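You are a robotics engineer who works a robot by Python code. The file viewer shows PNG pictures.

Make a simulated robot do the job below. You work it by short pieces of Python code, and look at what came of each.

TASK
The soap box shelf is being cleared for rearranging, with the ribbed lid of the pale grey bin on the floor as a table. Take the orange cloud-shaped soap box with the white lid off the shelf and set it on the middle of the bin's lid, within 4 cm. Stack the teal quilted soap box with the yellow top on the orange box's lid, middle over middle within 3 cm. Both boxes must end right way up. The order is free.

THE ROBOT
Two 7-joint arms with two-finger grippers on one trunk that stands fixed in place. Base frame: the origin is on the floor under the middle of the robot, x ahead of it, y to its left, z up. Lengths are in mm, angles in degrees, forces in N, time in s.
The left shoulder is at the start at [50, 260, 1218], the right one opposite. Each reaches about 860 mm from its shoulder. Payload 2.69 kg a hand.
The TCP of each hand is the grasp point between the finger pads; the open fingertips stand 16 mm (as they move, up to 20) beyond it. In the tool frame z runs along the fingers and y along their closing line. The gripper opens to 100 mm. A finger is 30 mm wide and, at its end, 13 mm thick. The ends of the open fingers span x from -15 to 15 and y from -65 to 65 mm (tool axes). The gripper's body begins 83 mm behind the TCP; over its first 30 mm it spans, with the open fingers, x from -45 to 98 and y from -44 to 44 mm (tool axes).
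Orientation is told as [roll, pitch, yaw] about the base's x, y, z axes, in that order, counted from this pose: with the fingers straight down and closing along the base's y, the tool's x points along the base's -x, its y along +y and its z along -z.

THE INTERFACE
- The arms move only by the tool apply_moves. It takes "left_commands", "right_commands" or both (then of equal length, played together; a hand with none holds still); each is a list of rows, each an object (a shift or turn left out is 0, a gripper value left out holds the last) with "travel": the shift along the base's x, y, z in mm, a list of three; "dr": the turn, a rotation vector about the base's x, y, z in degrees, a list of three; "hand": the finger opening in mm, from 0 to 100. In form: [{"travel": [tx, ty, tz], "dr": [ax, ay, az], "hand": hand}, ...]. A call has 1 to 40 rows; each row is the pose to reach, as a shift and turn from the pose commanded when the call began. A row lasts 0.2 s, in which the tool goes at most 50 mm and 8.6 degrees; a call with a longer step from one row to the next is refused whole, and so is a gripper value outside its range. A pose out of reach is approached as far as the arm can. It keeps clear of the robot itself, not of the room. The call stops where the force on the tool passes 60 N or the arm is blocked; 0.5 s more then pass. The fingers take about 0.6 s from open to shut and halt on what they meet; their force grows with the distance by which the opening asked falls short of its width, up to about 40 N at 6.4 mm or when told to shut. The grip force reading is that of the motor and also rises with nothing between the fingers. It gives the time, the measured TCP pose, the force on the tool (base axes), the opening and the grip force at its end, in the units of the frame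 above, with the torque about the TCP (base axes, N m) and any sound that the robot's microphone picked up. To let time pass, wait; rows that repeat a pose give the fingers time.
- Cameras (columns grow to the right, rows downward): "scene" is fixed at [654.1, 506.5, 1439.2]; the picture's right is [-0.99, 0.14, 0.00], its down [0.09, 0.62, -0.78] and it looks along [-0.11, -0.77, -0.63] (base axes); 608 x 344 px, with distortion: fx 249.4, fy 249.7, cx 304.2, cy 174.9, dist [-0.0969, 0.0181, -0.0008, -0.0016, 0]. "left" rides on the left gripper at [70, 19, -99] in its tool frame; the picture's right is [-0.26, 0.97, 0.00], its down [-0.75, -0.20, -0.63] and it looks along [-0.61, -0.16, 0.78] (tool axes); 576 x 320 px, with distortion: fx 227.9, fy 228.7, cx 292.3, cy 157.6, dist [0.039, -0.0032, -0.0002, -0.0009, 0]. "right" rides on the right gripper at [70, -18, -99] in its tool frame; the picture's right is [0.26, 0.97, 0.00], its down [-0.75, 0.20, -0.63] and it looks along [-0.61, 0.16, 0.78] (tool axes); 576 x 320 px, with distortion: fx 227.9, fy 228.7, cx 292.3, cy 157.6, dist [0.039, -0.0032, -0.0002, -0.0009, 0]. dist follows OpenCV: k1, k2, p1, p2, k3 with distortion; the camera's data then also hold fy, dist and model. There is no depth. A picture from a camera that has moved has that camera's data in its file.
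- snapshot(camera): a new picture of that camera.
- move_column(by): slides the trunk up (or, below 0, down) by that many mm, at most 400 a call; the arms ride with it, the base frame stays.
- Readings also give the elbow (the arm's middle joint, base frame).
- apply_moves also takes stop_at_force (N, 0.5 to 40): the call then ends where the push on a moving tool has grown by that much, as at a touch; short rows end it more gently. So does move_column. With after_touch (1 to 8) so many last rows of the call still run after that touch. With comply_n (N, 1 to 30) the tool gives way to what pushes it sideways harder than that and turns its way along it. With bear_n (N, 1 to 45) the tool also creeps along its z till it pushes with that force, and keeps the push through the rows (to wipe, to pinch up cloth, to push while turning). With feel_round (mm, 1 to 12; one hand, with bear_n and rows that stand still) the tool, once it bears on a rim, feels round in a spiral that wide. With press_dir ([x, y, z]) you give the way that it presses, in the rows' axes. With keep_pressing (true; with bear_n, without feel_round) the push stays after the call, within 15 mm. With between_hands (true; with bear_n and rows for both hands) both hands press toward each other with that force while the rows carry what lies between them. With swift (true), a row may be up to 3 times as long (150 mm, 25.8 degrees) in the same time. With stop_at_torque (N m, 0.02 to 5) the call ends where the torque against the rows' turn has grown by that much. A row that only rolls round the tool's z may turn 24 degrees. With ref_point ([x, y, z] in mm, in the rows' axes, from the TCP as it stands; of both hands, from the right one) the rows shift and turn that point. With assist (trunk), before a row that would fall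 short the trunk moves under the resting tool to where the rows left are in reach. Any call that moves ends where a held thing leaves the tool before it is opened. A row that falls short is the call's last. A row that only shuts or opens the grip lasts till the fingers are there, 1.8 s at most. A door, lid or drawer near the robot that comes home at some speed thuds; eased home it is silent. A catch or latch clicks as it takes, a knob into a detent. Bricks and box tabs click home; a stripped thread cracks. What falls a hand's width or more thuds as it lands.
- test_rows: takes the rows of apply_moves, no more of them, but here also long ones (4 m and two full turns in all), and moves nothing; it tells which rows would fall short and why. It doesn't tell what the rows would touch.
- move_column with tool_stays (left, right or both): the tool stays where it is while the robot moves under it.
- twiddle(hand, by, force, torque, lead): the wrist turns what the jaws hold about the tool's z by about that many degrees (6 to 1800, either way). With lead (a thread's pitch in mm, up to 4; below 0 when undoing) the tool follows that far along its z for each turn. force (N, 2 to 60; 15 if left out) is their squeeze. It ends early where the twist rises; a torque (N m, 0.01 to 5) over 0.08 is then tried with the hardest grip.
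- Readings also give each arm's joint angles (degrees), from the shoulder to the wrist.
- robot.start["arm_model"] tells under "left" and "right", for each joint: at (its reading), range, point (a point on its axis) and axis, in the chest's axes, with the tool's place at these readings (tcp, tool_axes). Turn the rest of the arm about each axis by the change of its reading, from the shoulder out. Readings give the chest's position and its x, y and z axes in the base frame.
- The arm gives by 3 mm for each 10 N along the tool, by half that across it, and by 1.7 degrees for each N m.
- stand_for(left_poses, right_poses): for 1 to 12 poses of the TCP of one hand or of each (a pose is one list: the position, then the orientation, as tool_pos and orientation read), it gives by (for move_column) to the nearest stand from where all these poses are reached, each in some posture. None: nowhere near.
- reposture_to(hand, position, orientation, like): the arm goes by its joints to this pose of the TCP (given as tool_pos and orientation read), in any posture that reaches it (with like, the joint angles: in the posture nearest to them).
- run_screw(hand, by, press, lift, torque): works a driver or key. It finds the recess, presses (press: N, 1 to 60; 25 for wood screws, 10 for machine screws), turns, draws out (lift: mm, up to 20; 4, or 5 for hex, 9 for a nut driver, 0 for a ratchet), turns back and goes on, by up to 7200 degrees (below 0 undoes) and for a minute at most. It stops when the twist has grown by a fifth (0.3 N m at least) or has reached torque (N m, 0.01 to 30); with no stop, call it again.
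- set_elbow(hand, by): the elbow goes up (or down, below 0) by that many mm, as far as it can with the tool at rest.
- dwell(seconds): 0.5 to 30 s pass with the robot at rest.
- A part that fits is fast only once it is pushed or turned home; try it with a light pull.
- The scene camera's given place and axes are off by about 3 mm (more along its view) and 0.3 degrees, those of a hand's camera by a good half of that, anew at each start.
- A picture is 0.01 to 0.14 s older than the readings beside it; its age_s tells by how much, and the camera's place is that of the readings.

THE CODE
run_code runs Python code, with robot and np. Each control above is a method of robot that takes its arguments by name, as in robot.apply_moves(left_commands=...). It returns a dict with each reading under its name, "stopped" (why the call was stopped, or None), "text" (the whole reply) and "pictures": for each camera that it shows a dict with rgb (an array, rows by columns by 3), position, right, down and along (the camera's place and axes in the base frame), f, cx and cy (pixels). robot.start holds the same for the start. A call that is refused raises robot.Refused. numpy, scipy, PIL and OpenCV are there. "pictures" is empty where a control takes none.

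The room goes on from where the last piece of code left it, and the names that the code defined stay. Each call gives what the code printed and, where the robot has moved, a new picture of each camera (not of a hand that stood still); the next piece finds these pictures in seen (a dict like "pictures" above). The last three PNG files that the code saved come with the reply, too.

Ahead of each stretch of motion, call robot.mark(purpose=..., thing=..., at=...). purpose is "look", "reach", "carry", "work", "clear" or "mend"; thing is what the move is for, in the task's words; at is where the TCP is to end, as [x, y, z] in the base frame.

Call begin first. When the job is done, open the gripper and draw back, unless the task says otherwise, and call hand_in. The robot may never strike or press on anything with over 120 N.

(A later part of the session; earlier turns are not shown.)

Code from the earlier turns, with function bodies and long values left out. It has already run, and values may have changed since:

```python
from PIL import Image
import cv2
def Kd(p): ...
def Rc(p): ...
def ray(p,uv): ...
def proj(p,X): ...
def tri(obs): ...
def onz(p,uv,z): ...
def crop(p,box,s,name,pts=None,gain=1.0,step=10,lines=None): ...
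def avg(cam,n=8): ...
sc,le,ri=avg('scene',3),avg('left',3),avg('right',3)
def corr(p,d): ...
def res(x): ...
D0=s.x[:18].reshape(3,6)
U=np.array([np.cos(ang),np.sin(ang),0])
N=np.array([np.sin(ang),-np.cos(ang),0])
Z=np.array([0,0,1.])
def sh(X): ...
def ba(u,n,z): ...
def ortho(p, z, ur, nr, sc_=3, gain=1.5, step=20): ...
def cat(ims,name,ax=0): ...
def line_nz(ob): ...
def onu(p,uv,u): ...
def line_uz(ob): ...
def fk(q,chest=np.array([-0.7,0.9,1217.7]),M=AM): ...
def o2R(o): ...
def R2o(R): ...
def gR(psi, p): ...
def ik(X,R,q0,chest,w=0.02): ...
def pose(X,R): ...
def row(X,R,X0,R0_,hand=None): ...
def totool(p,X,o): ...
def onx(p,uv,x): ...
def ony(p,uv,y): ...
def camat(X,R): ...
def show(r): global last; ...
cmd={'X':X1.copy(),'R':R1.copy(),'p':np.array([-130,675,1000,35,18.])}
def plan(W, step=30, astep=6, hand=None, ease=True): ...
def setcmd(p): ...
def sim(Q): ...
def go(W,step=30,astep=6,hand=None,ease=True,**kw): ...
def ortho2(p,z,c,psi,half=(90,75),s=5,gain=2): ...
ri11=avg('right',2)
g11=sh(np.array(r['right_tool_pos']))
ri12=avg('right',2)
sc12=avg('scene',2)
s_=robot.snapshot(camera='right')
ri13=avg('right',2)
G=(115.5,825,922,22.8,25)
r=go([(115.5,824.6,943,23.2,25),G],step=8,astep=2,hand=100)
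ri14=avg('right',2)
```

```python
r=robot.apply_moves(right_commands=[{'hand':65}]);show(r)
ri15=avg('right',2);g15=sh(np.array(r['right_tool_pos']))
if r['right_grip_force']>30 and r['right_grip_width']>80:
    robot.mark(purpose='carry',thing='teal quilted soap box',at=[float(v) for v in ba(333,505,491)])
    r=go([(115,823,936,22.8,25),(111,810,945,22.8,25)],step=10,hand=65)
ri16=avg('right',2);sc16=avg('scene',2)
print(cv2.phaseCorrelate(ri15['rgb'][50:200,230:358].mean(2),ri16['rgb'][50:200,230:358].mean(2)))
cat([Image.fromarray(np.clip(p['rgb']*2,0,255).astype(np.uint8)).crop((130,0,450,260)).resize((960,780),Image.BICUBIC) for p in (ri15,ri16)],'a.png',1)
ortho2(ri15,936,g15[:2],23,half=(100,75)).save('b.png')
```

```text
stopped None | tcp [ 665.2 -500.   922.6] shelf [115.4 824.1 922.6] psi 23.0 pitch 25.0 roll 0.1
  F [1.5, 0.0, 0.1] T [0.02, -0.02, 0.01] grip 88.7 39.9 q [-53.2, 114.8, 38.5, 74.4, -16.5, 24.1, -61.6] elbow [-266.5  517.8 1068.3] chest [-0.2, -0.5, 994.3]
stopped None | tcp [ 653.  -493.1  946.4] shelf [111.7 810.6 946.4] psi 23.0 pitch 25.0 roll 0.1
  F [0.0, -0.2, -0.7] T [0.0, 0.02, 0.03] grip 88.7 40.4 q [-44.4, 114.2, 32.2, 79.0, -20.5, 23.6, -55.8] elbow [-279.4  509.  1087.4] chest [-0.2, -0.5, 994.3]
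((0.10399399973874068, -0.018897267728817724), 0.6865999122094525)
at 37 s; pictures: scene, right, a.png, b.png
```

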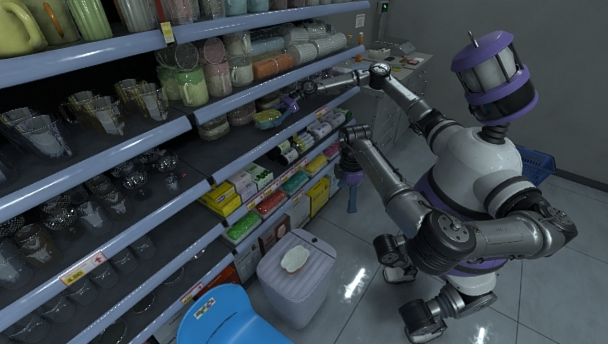

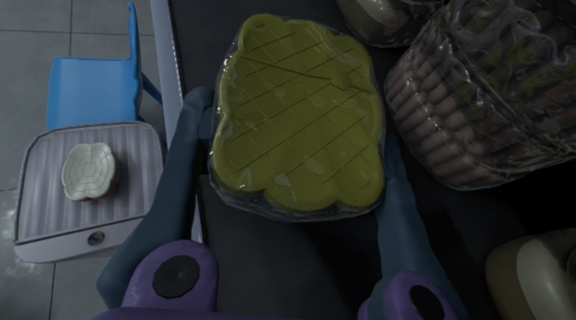

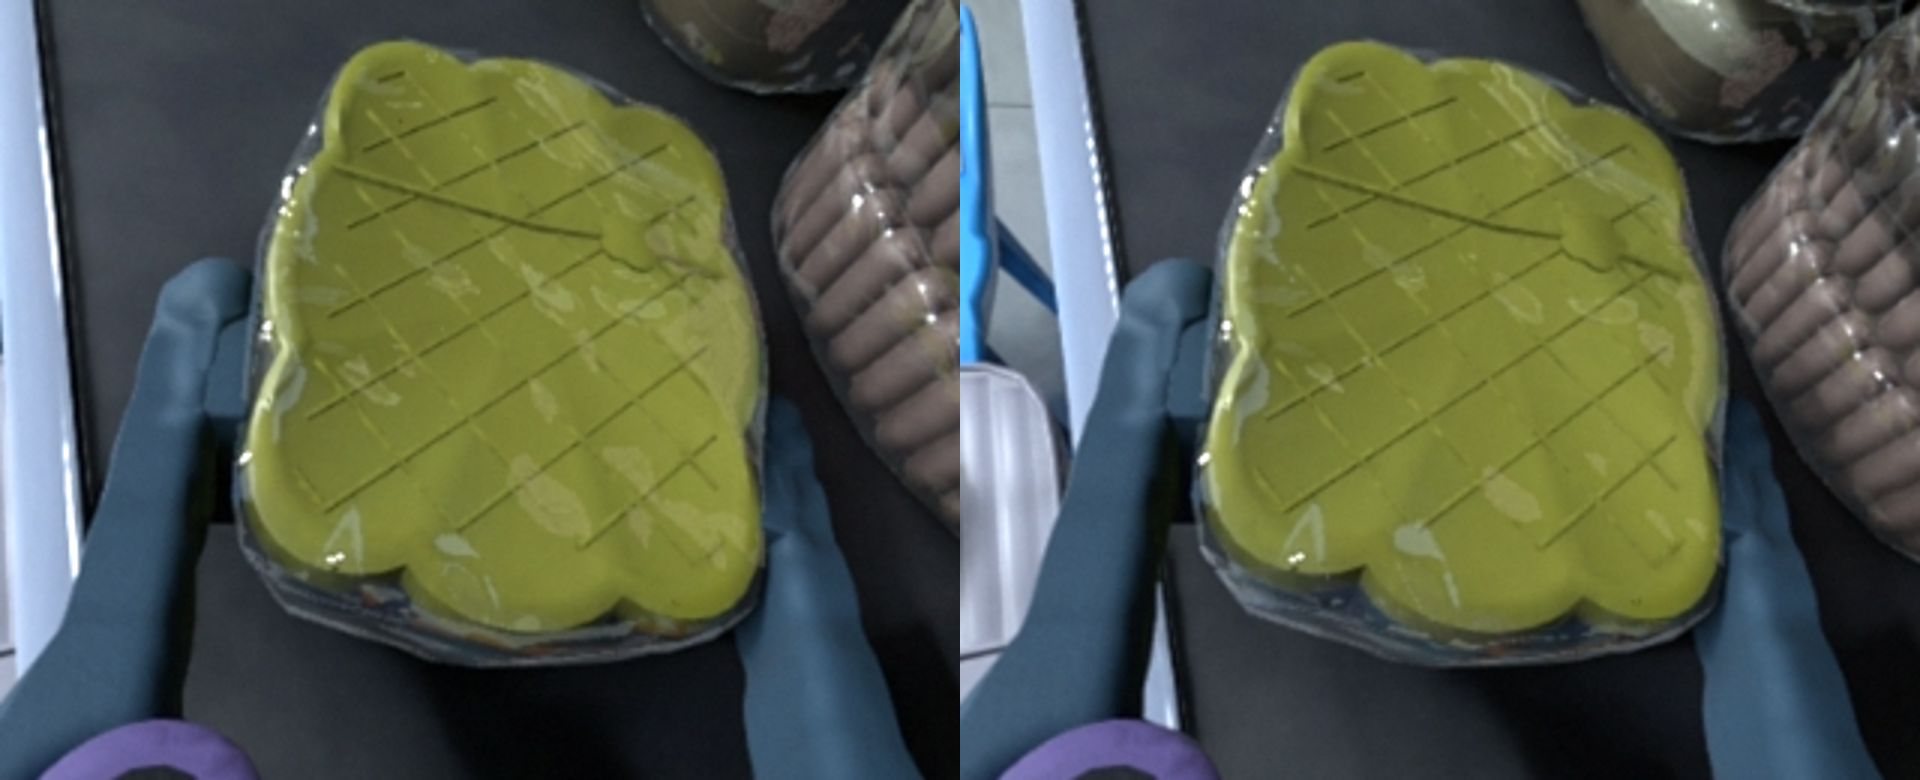

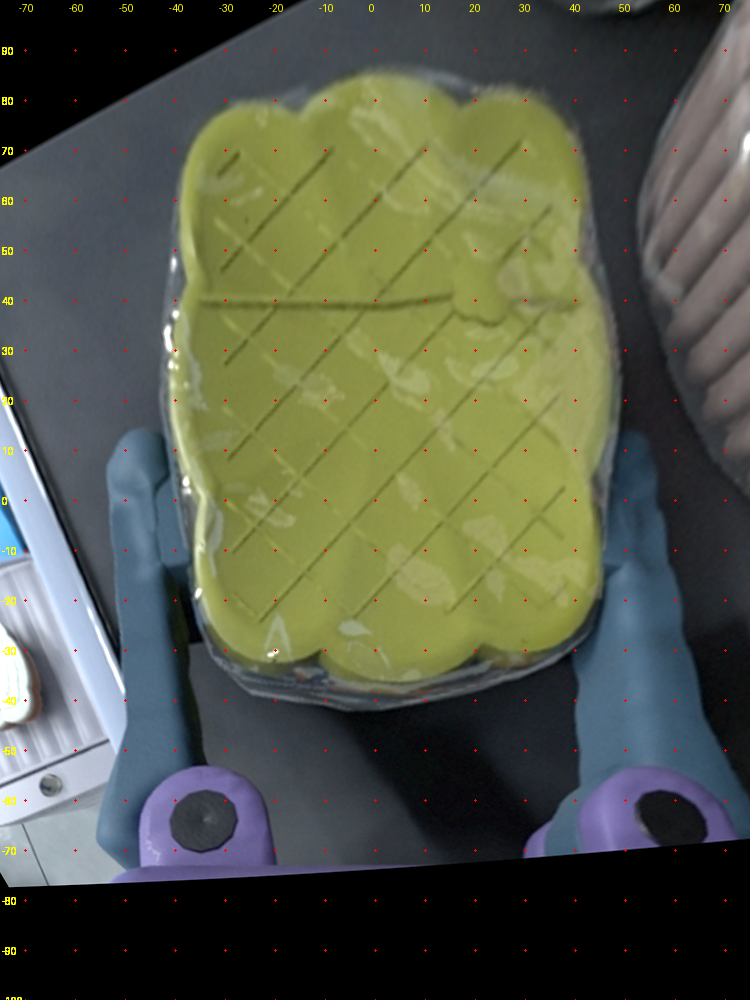

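```python
T=(331.7,501.5,513,3.5,25)
Wc=[(66,690,946,16,25),(58,620,925,10,25),(160,558,770,5,25),(300,510,595,3.5,25),T]
rows,Q=plan(Wc,step=38,hand=65);sim(Q)
print(len(rows),np.linalg.norm(np.diff(Q[:,:3],axis=0),axis=1).max())
print(robot.test_rows(right_commands=rows+[row(ba(T[0],T[1],485),gR(3.5,25),cmd['X'],cmd['R'])])['text'])
```

```text
[102.8 794.5 945.3  22.2  25. ] [-40.  111.8  29.   83.1 -23.   23.2 -54.6] 0.1 w [ -69.2  724.5 1032. ] e [-294.5  502.3 1084. ]
[ 93.7 775.8 945.6  21.3  25. ] [-33.3 109.4  23.7  87.9 -26.7  22.8 -52.1] 0.1 w [ -79.4  708.5 1032.2] e [-311.8  493.3 1082.3]
[ 84.4 754.1 945.8  20.1  25. ] [-24.4 106.8  16.7  93.  -31.   22.8 -49.1] 0.1 w [ -90.   690.4 1032.5] e [-330.1  482.9 1078.5]
[ 75.7 729.7 946.   18.6  25. ] [-12.7 104.8   6.6  98.3 -34.8  23.1 -46.6] 0.2 w [-100.3  670.5 1032.6] e [-347.9  471.1 1074.3]
[ 68.5 702.9 946.   16.9  25. ] [  1.  104.7  -6.5 103.6 -34.8  22.8 -46.9] 0.2 w [-109.1  649.1 1032.7] e [-362.8  457.9 1076.4]
[ 63.3 672.5 944.3  14.7  25. ] [ 12.6 106.2 -18.5 109.1 -31.8  21.9 -50. ] 0.2 w [-116.3  625.7 1031.1] e [-375.3  443.8 1082.5]
[ 59.2 638.1 934.5  11.6  25. ] [ 22.3 107.5 -29.4 114.9 -28.2  21.1 -55.2] 0.2 w [-122.7  600.8 1021.3] e [-387.1  430.7 1083.9]
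[ 58.5 615.  920.6   9.6  25. ] [ 27.2 107.6 -35.9 118.7 -26.3  19.8 -59.1] 0.1 w [-124.6  584.1 1007.3] e [-393.1  425.1 1080.8]
[ 67.4 599.8 899.6   8.3  25. ] [ 26.2 105.8 -37.4 120.9 -27.6  17.  -60.6] 0.0 w [-116.5  573.1  986.3] e [-391.   431.2 1071.6]
[ 85.3 587.4 871.1   7.2  25. ] [ 18.4 102.  -32.8 121.9 -32.8  13.  -59. ] 0.2 w [-99.2 564.3 957.6] e [-381.3  446.9 1054.8]
[109.1 577.  838.    6.2  25. ] [ -7.2  98.5 -11.4 121.6 -38.6   8.1 -56.7] 0.7 w [-76.3 556.8 924.6] e [-363.2  467.7 1036.6]
[134.8 567.8 803.8   5.5  25. ] [  9.2  79.6 -22.8 119.6 -88.   19.5 -19.3] 1.2 w [-50.9 551.  890.1] e [-357.9  467.8  930.9]
[158.5 558.7 772.1   5.   25. ] [  12.2   70.4  -26.6  117.5 -100.4   22.9  -14.2] 0.2 w [-26.7 542.7 858.7] e [-337.4  466.6  881.6]
[180.4 549.4 743.9   4.6  25. ] [  13.6   63.3  -29.4  114.9 -107.8   24.6  -12.8] 0.1 w [ -4.8 534.5 830.6] e [-316.9  462.3  845.7]
[204.  540.5 717.1   4.3  25. ] [  15.1   56.6  -32.2  111.5 -113.3   25.6  -12.7] 0.1 w [ 18.7 526.7 803.7] e [-294.   456.3  815. ]
[227.7 532.3 691.1   4.   25. ] [  16.5   50.7  -34.7  107.5 -117.2   25.7  -13.7] 0.0 w [ 42.3 519.4 777.8] e [-270.3  449.3  790. ]
[250.2 525.  665.8   3.8  25. ] [  17.8   45.5  -37.2  102.9 -119.7   25.   -15.3] 0.0 w [ 64.8 512.8 752.5] e [-247.4  442.   770.7]
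[270.4 518.7 641.1   3.6  25. ] [  19.1   41.   -39.6   97.9 -120.7   23.4  -17.5] 0.0 w [ 84.9 507.  727.7] e [-226.3  435.4  756.3]
[287.5 513.6 616.8   3.5  25. ] [  20.5   37.4  -42.2   92.8 -120.3   21.2  -20.3] 0.1 w [102.  502.2 703.4] e [-207.4  429.9  746.3]
[301.  509.7 593.1   3.5  25. ] [  21.9   34.6  -45.    87.5 -118.3   18.3  -23.8] 0.1 w [115.6 498.3 679.8] e [-191.   426.4  740.1]
[311.6 506.7 570.    3.5  25. ] [  23.7   32.5  -48.5   82.3 -114.2   14.8  -28.3] 0.2 w [126.2 495.3 656.8] e [-176.2  425.4  737.4]
[320.  504.4 548.5   3.5  25. ] [  25.8   30.8  -52.7   77.1 -106.8   11.1  -34.9] 0.3 w [134.7 492.8 635.4] e [-162.1  426.6  737.2]
[326.7 502.7 529.2   3.5  25. ] [ 25.7  27.9 -52.4  72.2 -95.6  10.3 -48.2] 0.6 w [141.4 490.9 616.4] e [-149.4  417.9  730.1]
[331.7 501.5 513.    3.5  25. ] [ 23.7  23.7 -47.4  67.6 -87.6  12.7 -61.7] 0.5 w [146.4 489.9 600.1] e [-138.   399.8  717.7]
24 43.76905200476682
every row is in reach
at 37 s; pictures: scene
```

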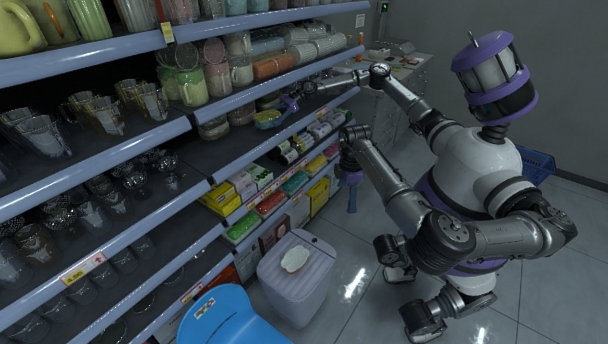

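```python
r=go(Wc,step=38,hand=65)
ri17,le17,sc17=avg('right',2),avg('left',2),avg('scene',2)
print(cv2.phaseCorrelate(ri15['rgb'][50:200,230:358].mean(2),ri17['rgb'][50:200,230:358].mean(2)))
crop(ri17,(0,0,576,320),3,'a.png',gain=1.5,step=20)
crop(le17,(150,0,370,160),6,'b.png',gain=1.5)
zt=r['right_tool_pos'][2]+13.4
cat([ortho(p,zt,(250,470),(420,600),2.8) for p in (corr(sc17,D0[0]),corr(le17,D0[1]),ri17)],'c.png',1)
```

```text
stopped None | tcp [ 590.  -120.   513.7] shelf [331.5 502.6 513.7] psi 3.1 pitch 25.0 roll -0.2
  F [-0.5, 0.0, -0.5] T [-0.02, 0.0, -0.02] grip 88.7 40.2 q [25.1, 25.1, -50.5, 67.7, -82.8, 11.5, -63.7] elbow [-143.1  408.9  721.7] chest [-0.2, -0.5, 994.5]
((0.16403049204059528, -0.09352681438299726), 0.40883824112513095)
at 42 s; pictures: scene, right, a.png, b.png, c.png
```

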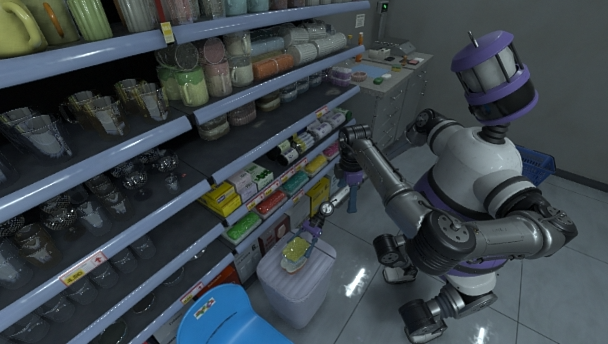

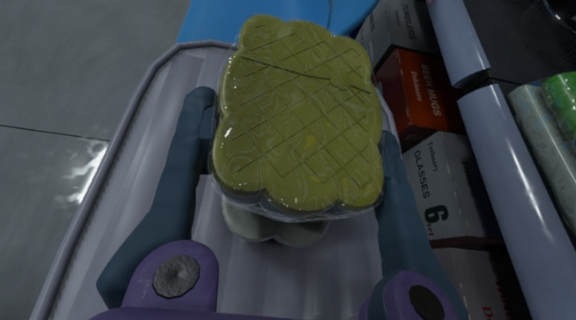

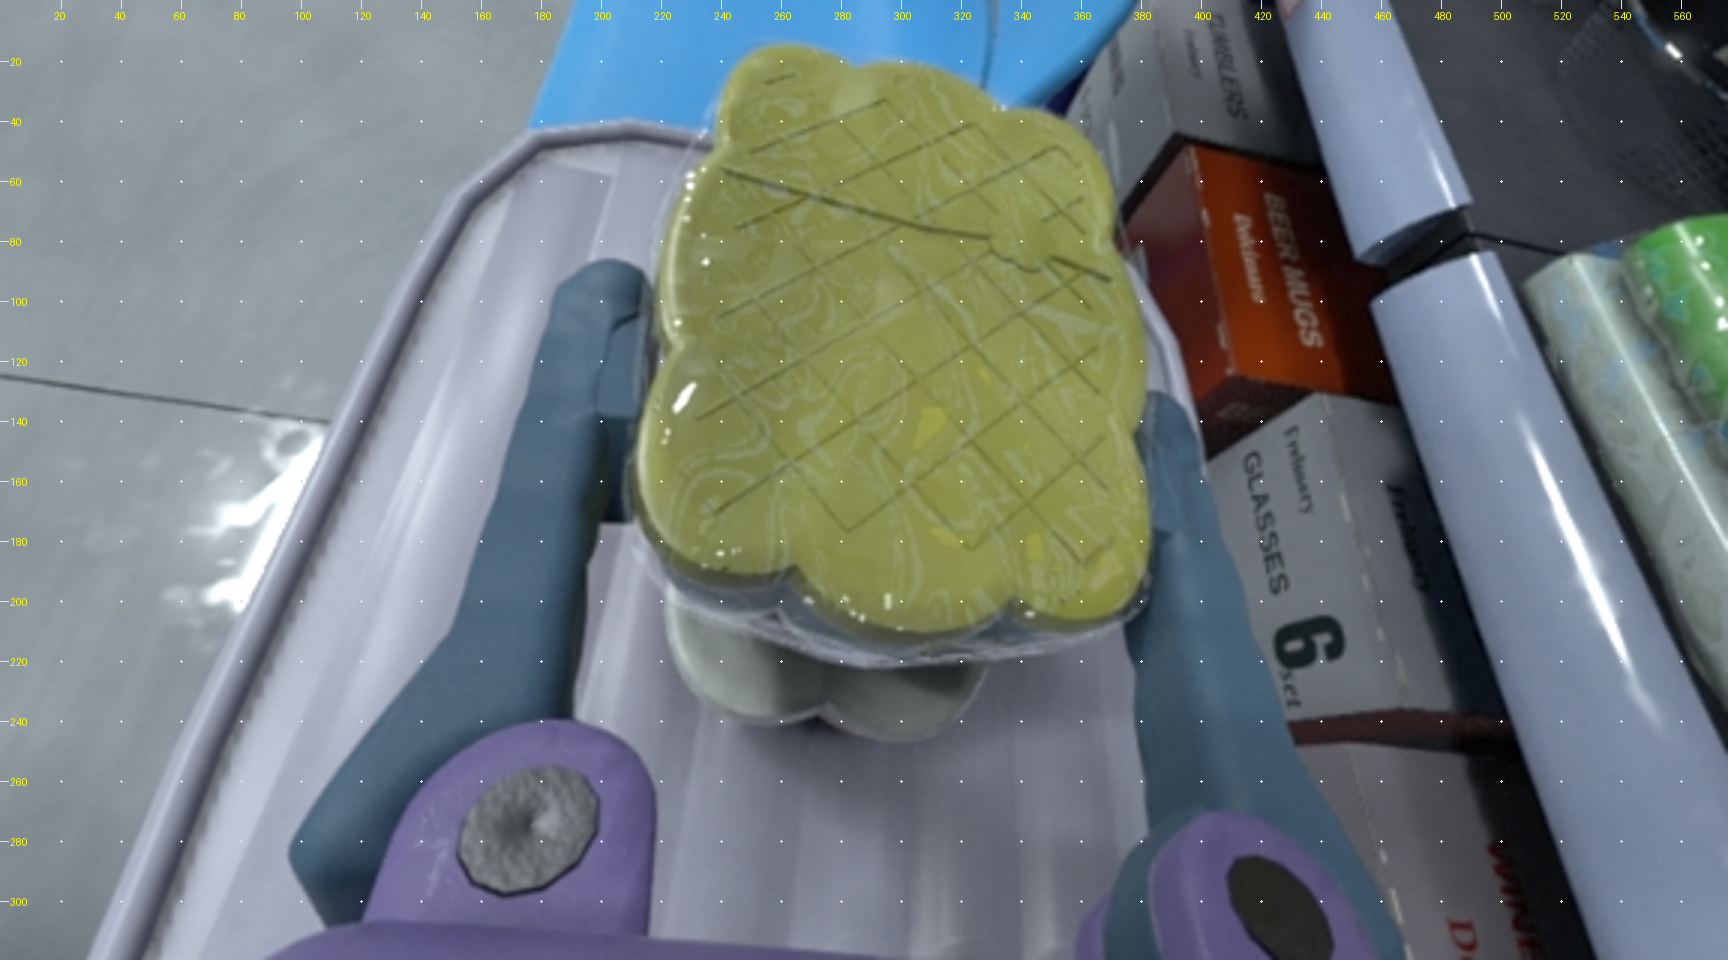

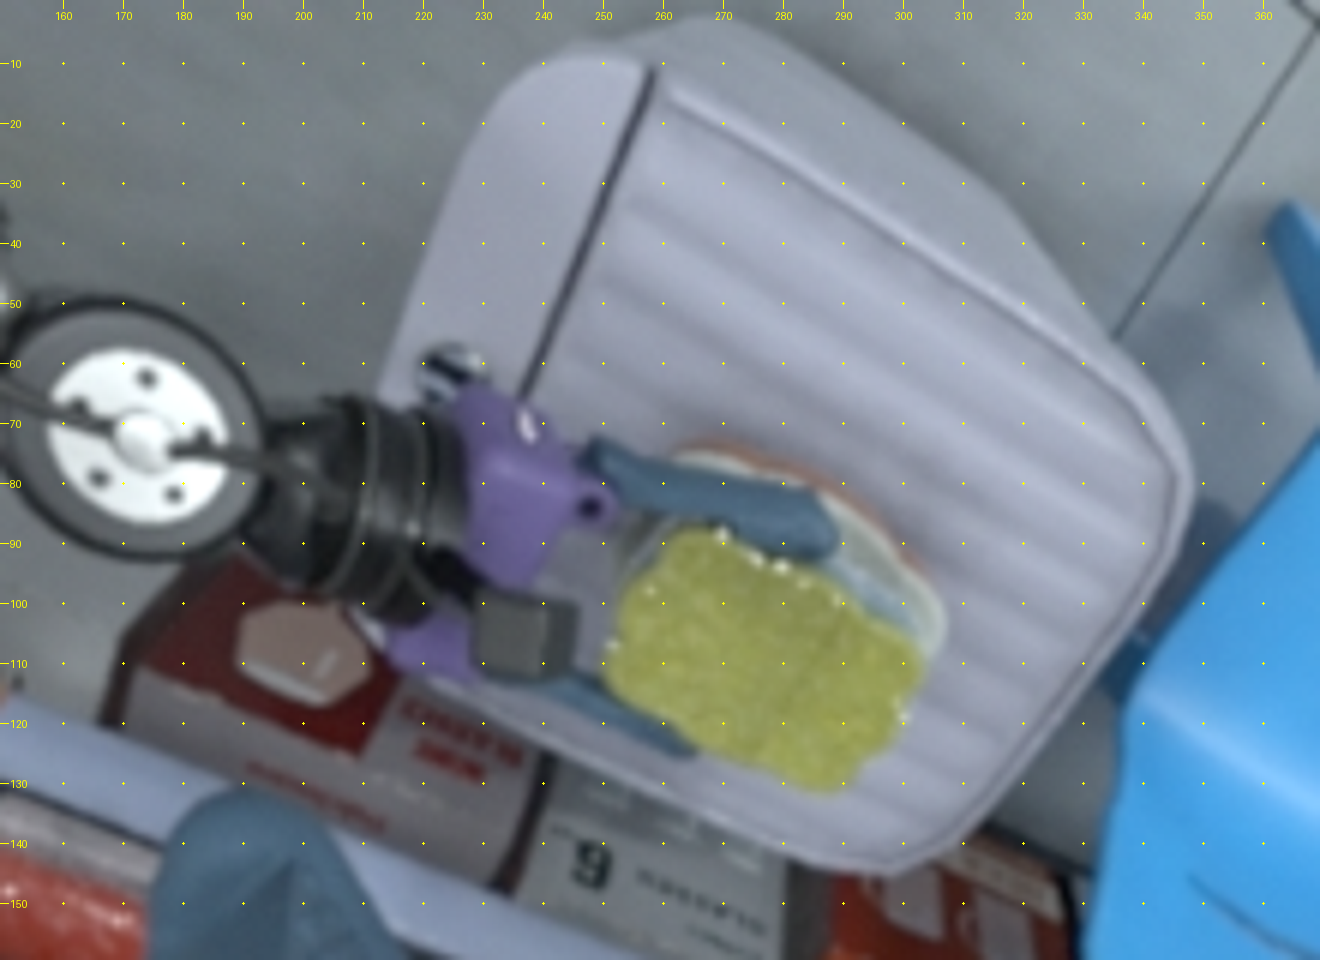

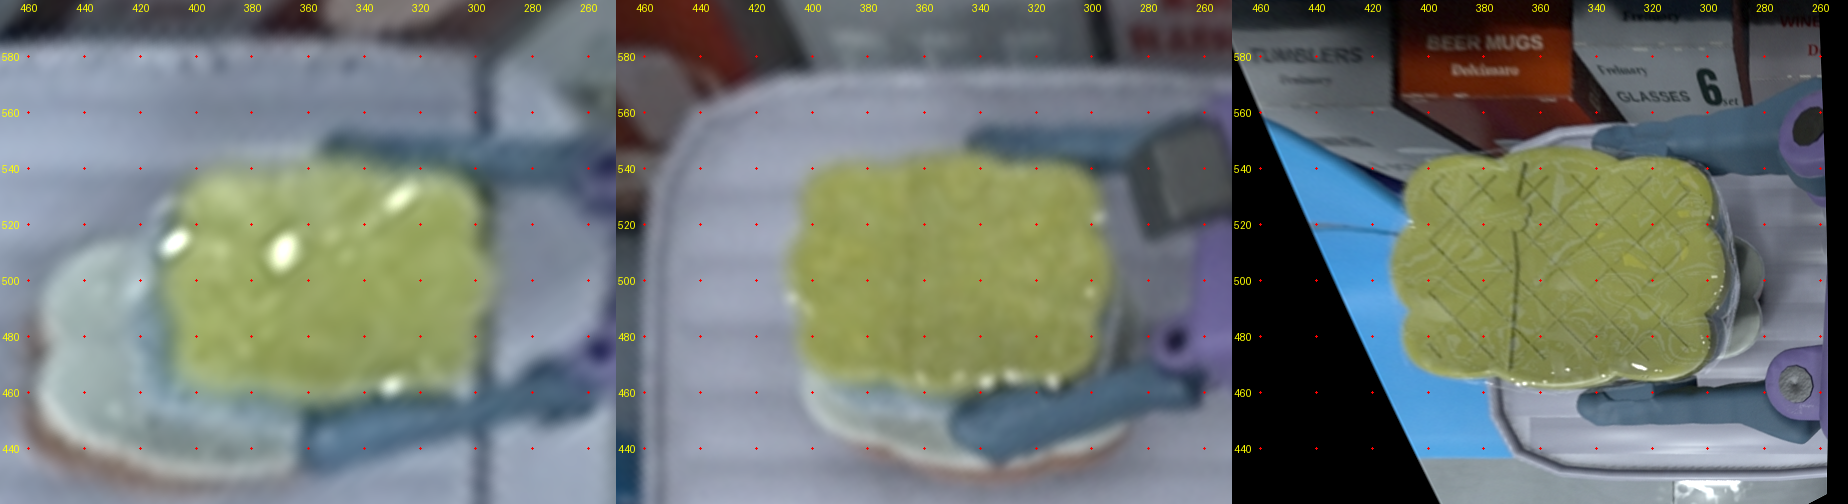

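```python
zs=[5,10,14]+list(np.arange(16.5,33,2.5))
rows=[{'travel':[float(v) for v in (4*U+1*N)*min(1,z/10)-Z*z],'hand':65} for z in zs]
r=robot.apply_moves(right_commands=rows,stop_at_force=3);show(r)
ri18,le18=avg('right',2),avg('left',2)
print(cv2.phaseCorrelate(ri17['rgb'][50:200,230:358].mean(2),ri18['rgb'][50:200,230:358].mean(2)))
crop(ri18,(0,0,576,320),3,'a.png',gain=1.5,step=20)
crop(le18,(150,0,370,160),6,'b.png',gain=1.5)
```

```text
stopped stopped in row 10 (right hand): the force on the tool changed by as much as was asked; the commanded pose now lies on the row's line, as far along as the tool got | tcp [ 593.1 -116.8  488.9] shelf [335.9 502.6 488.9] psi 3.1 pitch 24.9 roll -0.2
  F [-0.9, -0.9, 0.6] T [-0.02, -0.09, -0.01] grip 88.7 40.2 q [22.5, 18.8, -42.0, 60.3, -76.3, 16.2, -79.5] elbow [-118.7  379.9  704. ] chest [-0.3, -0.5, 994.4]
((-0.19115800862961407, -0.033075743801745716), 0.8443922121456321)
at 45 s; pictures: scene, right, a.png, b.png
```

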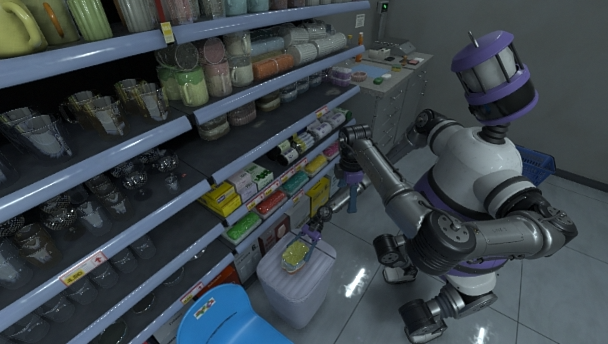

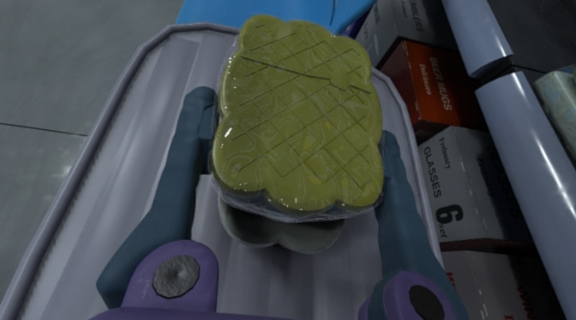

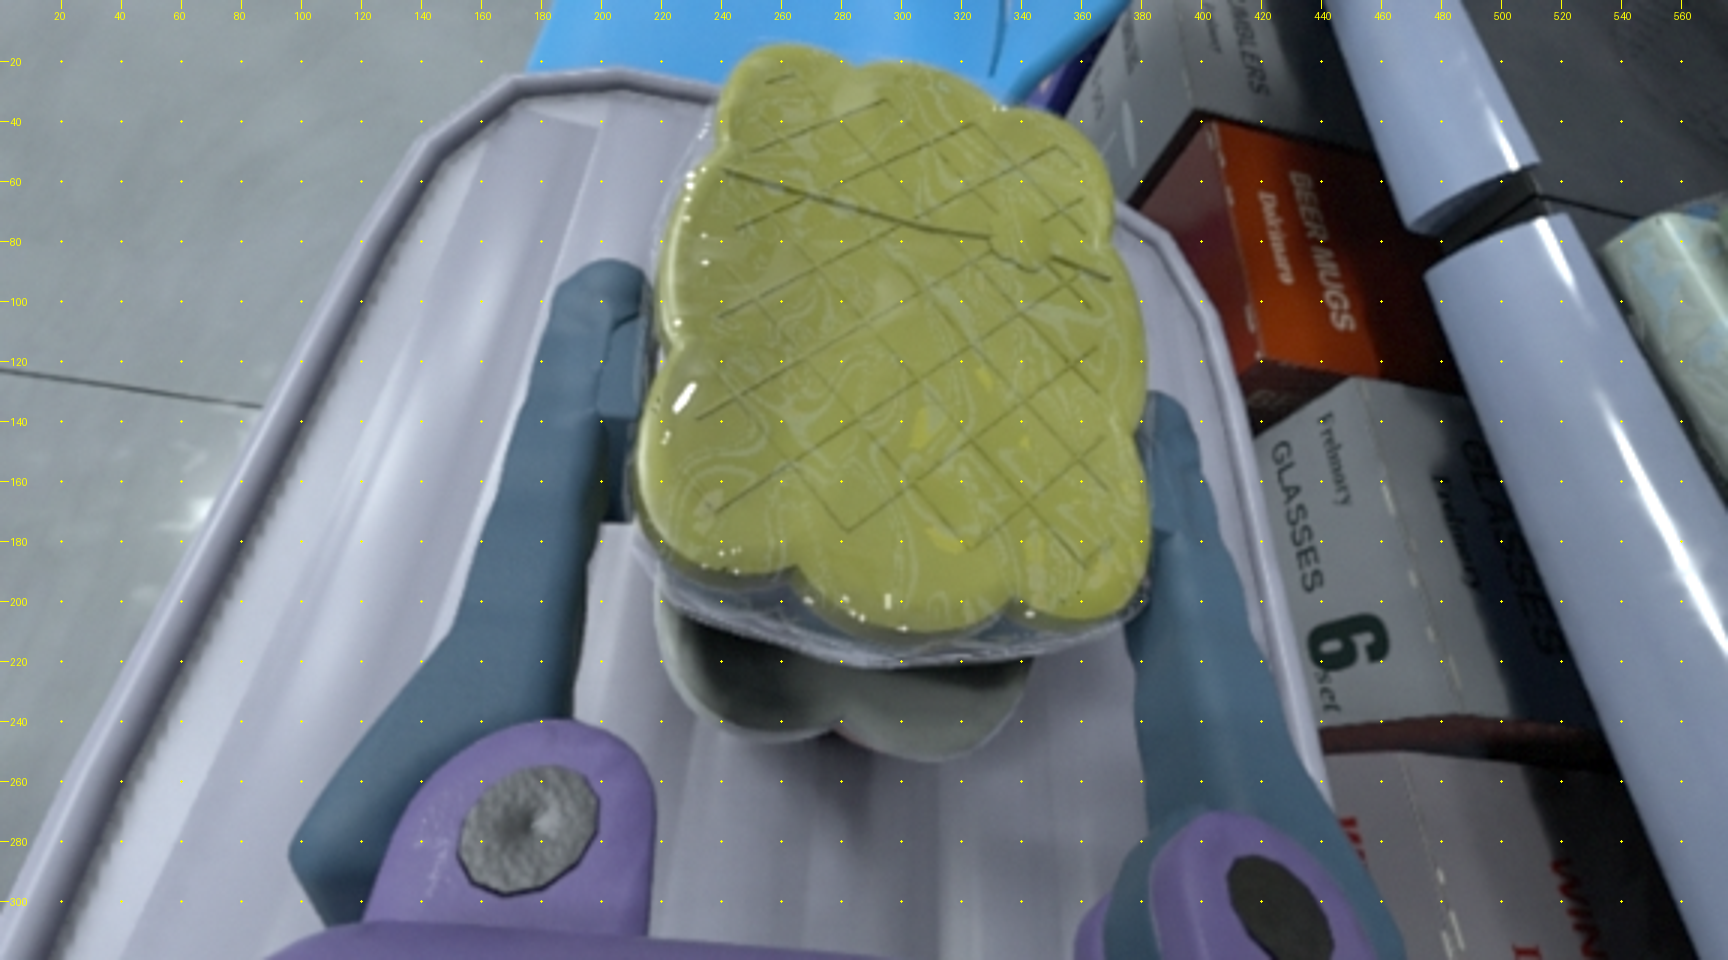

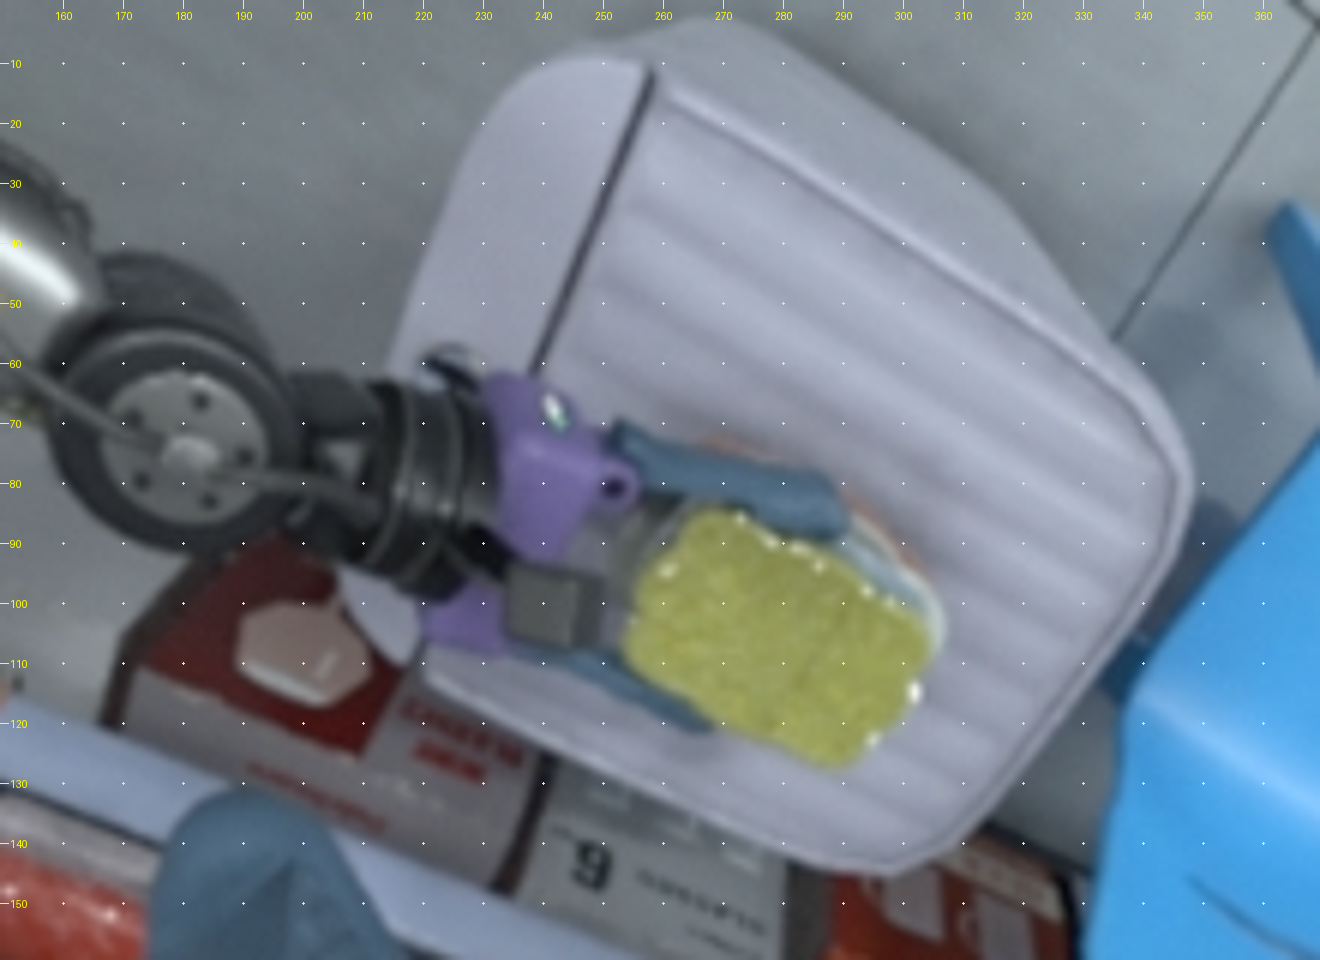

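```python
setcmd((335.7,502.5,488.5,3.5,25))
C=(215,496,585,3.5,25)
robot.mark(purpose='clear',thing='teal quilted soap box',at=[float(v) for v in ba(*C[:3])])
rows,Q=plan([(295,500.2,503,3.5,25),C],step=22,hand=100)
r=robot.apply_moves(right_commands=[{'hand':100}]+rows);setcmd(Q[-1]);show(r)
ri19,le19,sc19=avg('right',2),avg('left',2),avg('scene',3)
cs=(corr(sc19,D0[0]),corr(le19,D0[1]),ri19)
Image.fromarray(np.concatenate([np.concatenate([np.array(ortho(p,z,(250,470),(420,600),2.8)) for p in cs],1) for z in (502,460)],0)).save('a.png')
crop(ri19,(150,0,450,240),5,'b.png',gain=1.6,step=20)
cat([Image.fromarray(np.clip(p['rgb']*1.5,0,255).astype(np.uint8)).crop((0,0,400,344)).resize((960,826),Image.BICUBIC) for p in (sc,sc19)],'c.png',1)
```

```text
stopped None | tcp [ 503.1 -197.2  586.1] shelf [215.4 495.6 586.1] psi 3.5 pitch 25.1 roll -0.1
  F [-0.1, 0.1, 0.5] T [0.0, -0.01, -0.01] grip 99.7 0.1 q [9.7, 46.0, -41.1, 98.9, -112.9, 13.3, -27.7] elbow [-270.9  416.9  760.5] chest [-0.1, -0.5, 994.3]
at 48 s; pictures: scene, right, a.png, b.png, c.png
```

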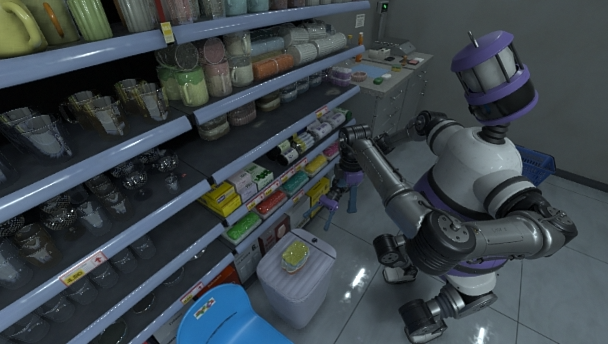

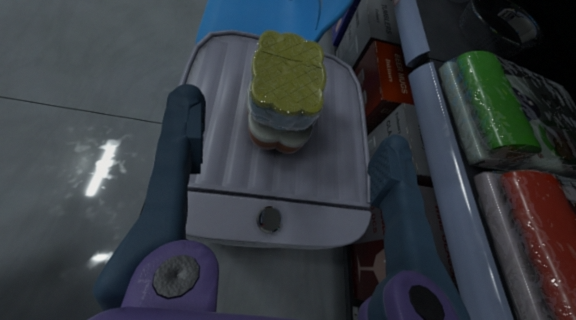

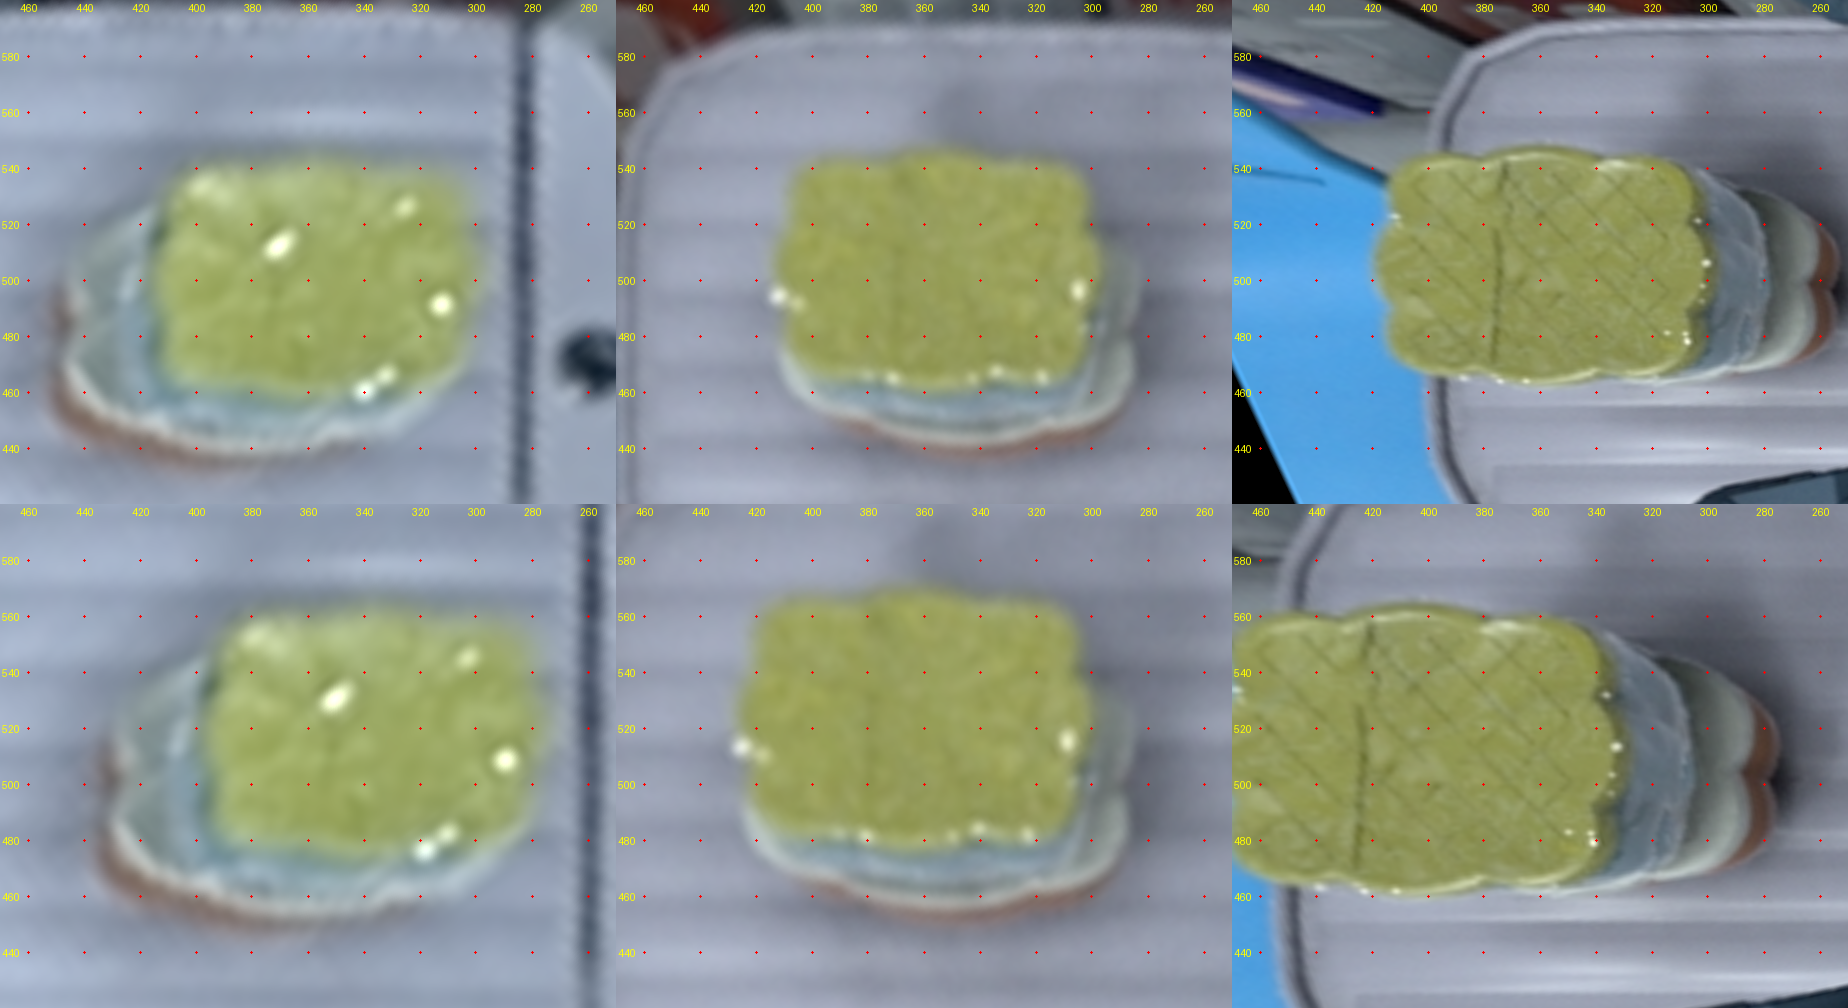

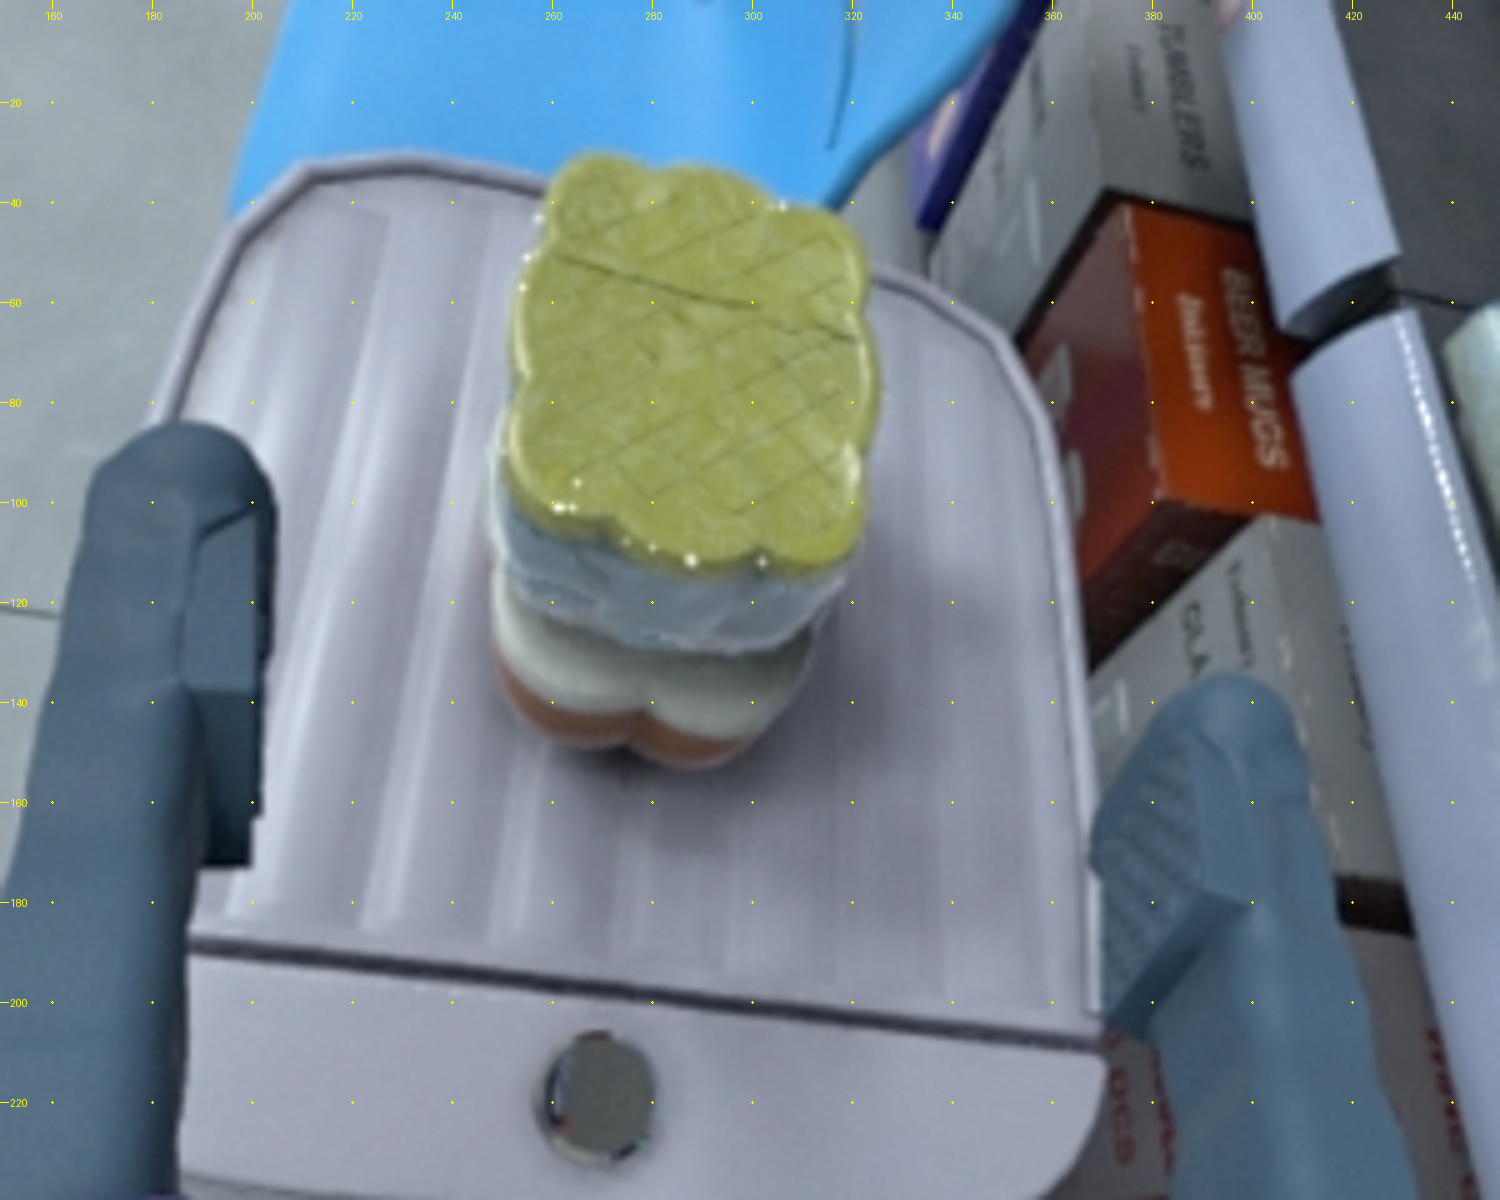

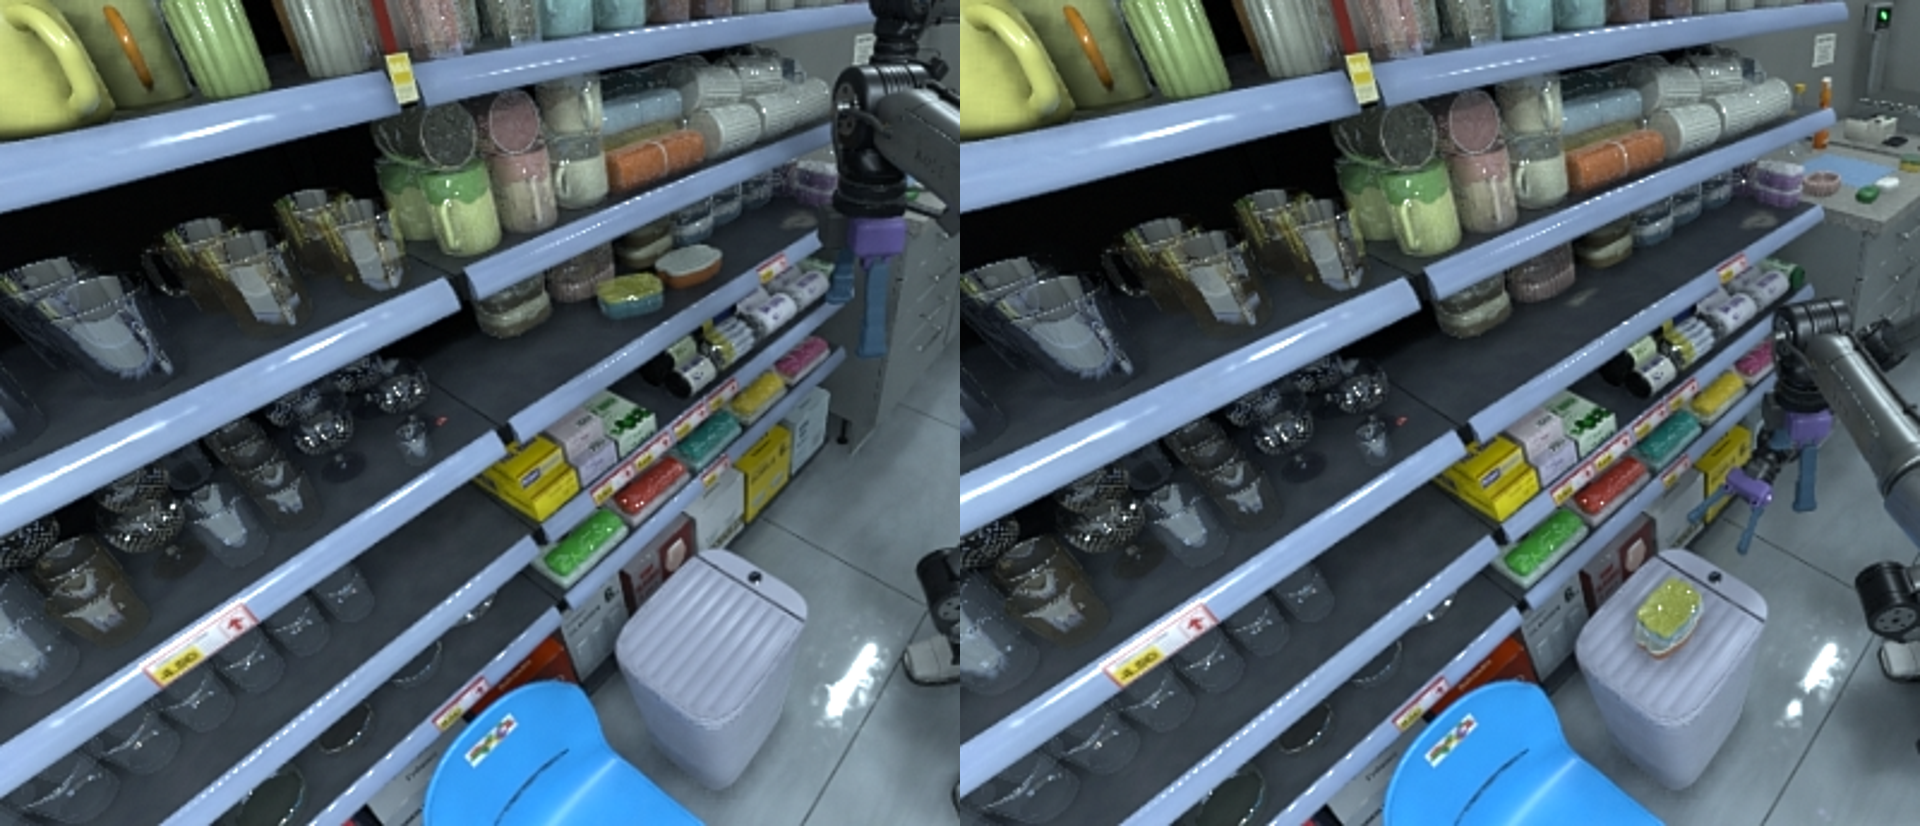

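Request:
hand_in()

```text
Handed in.
```

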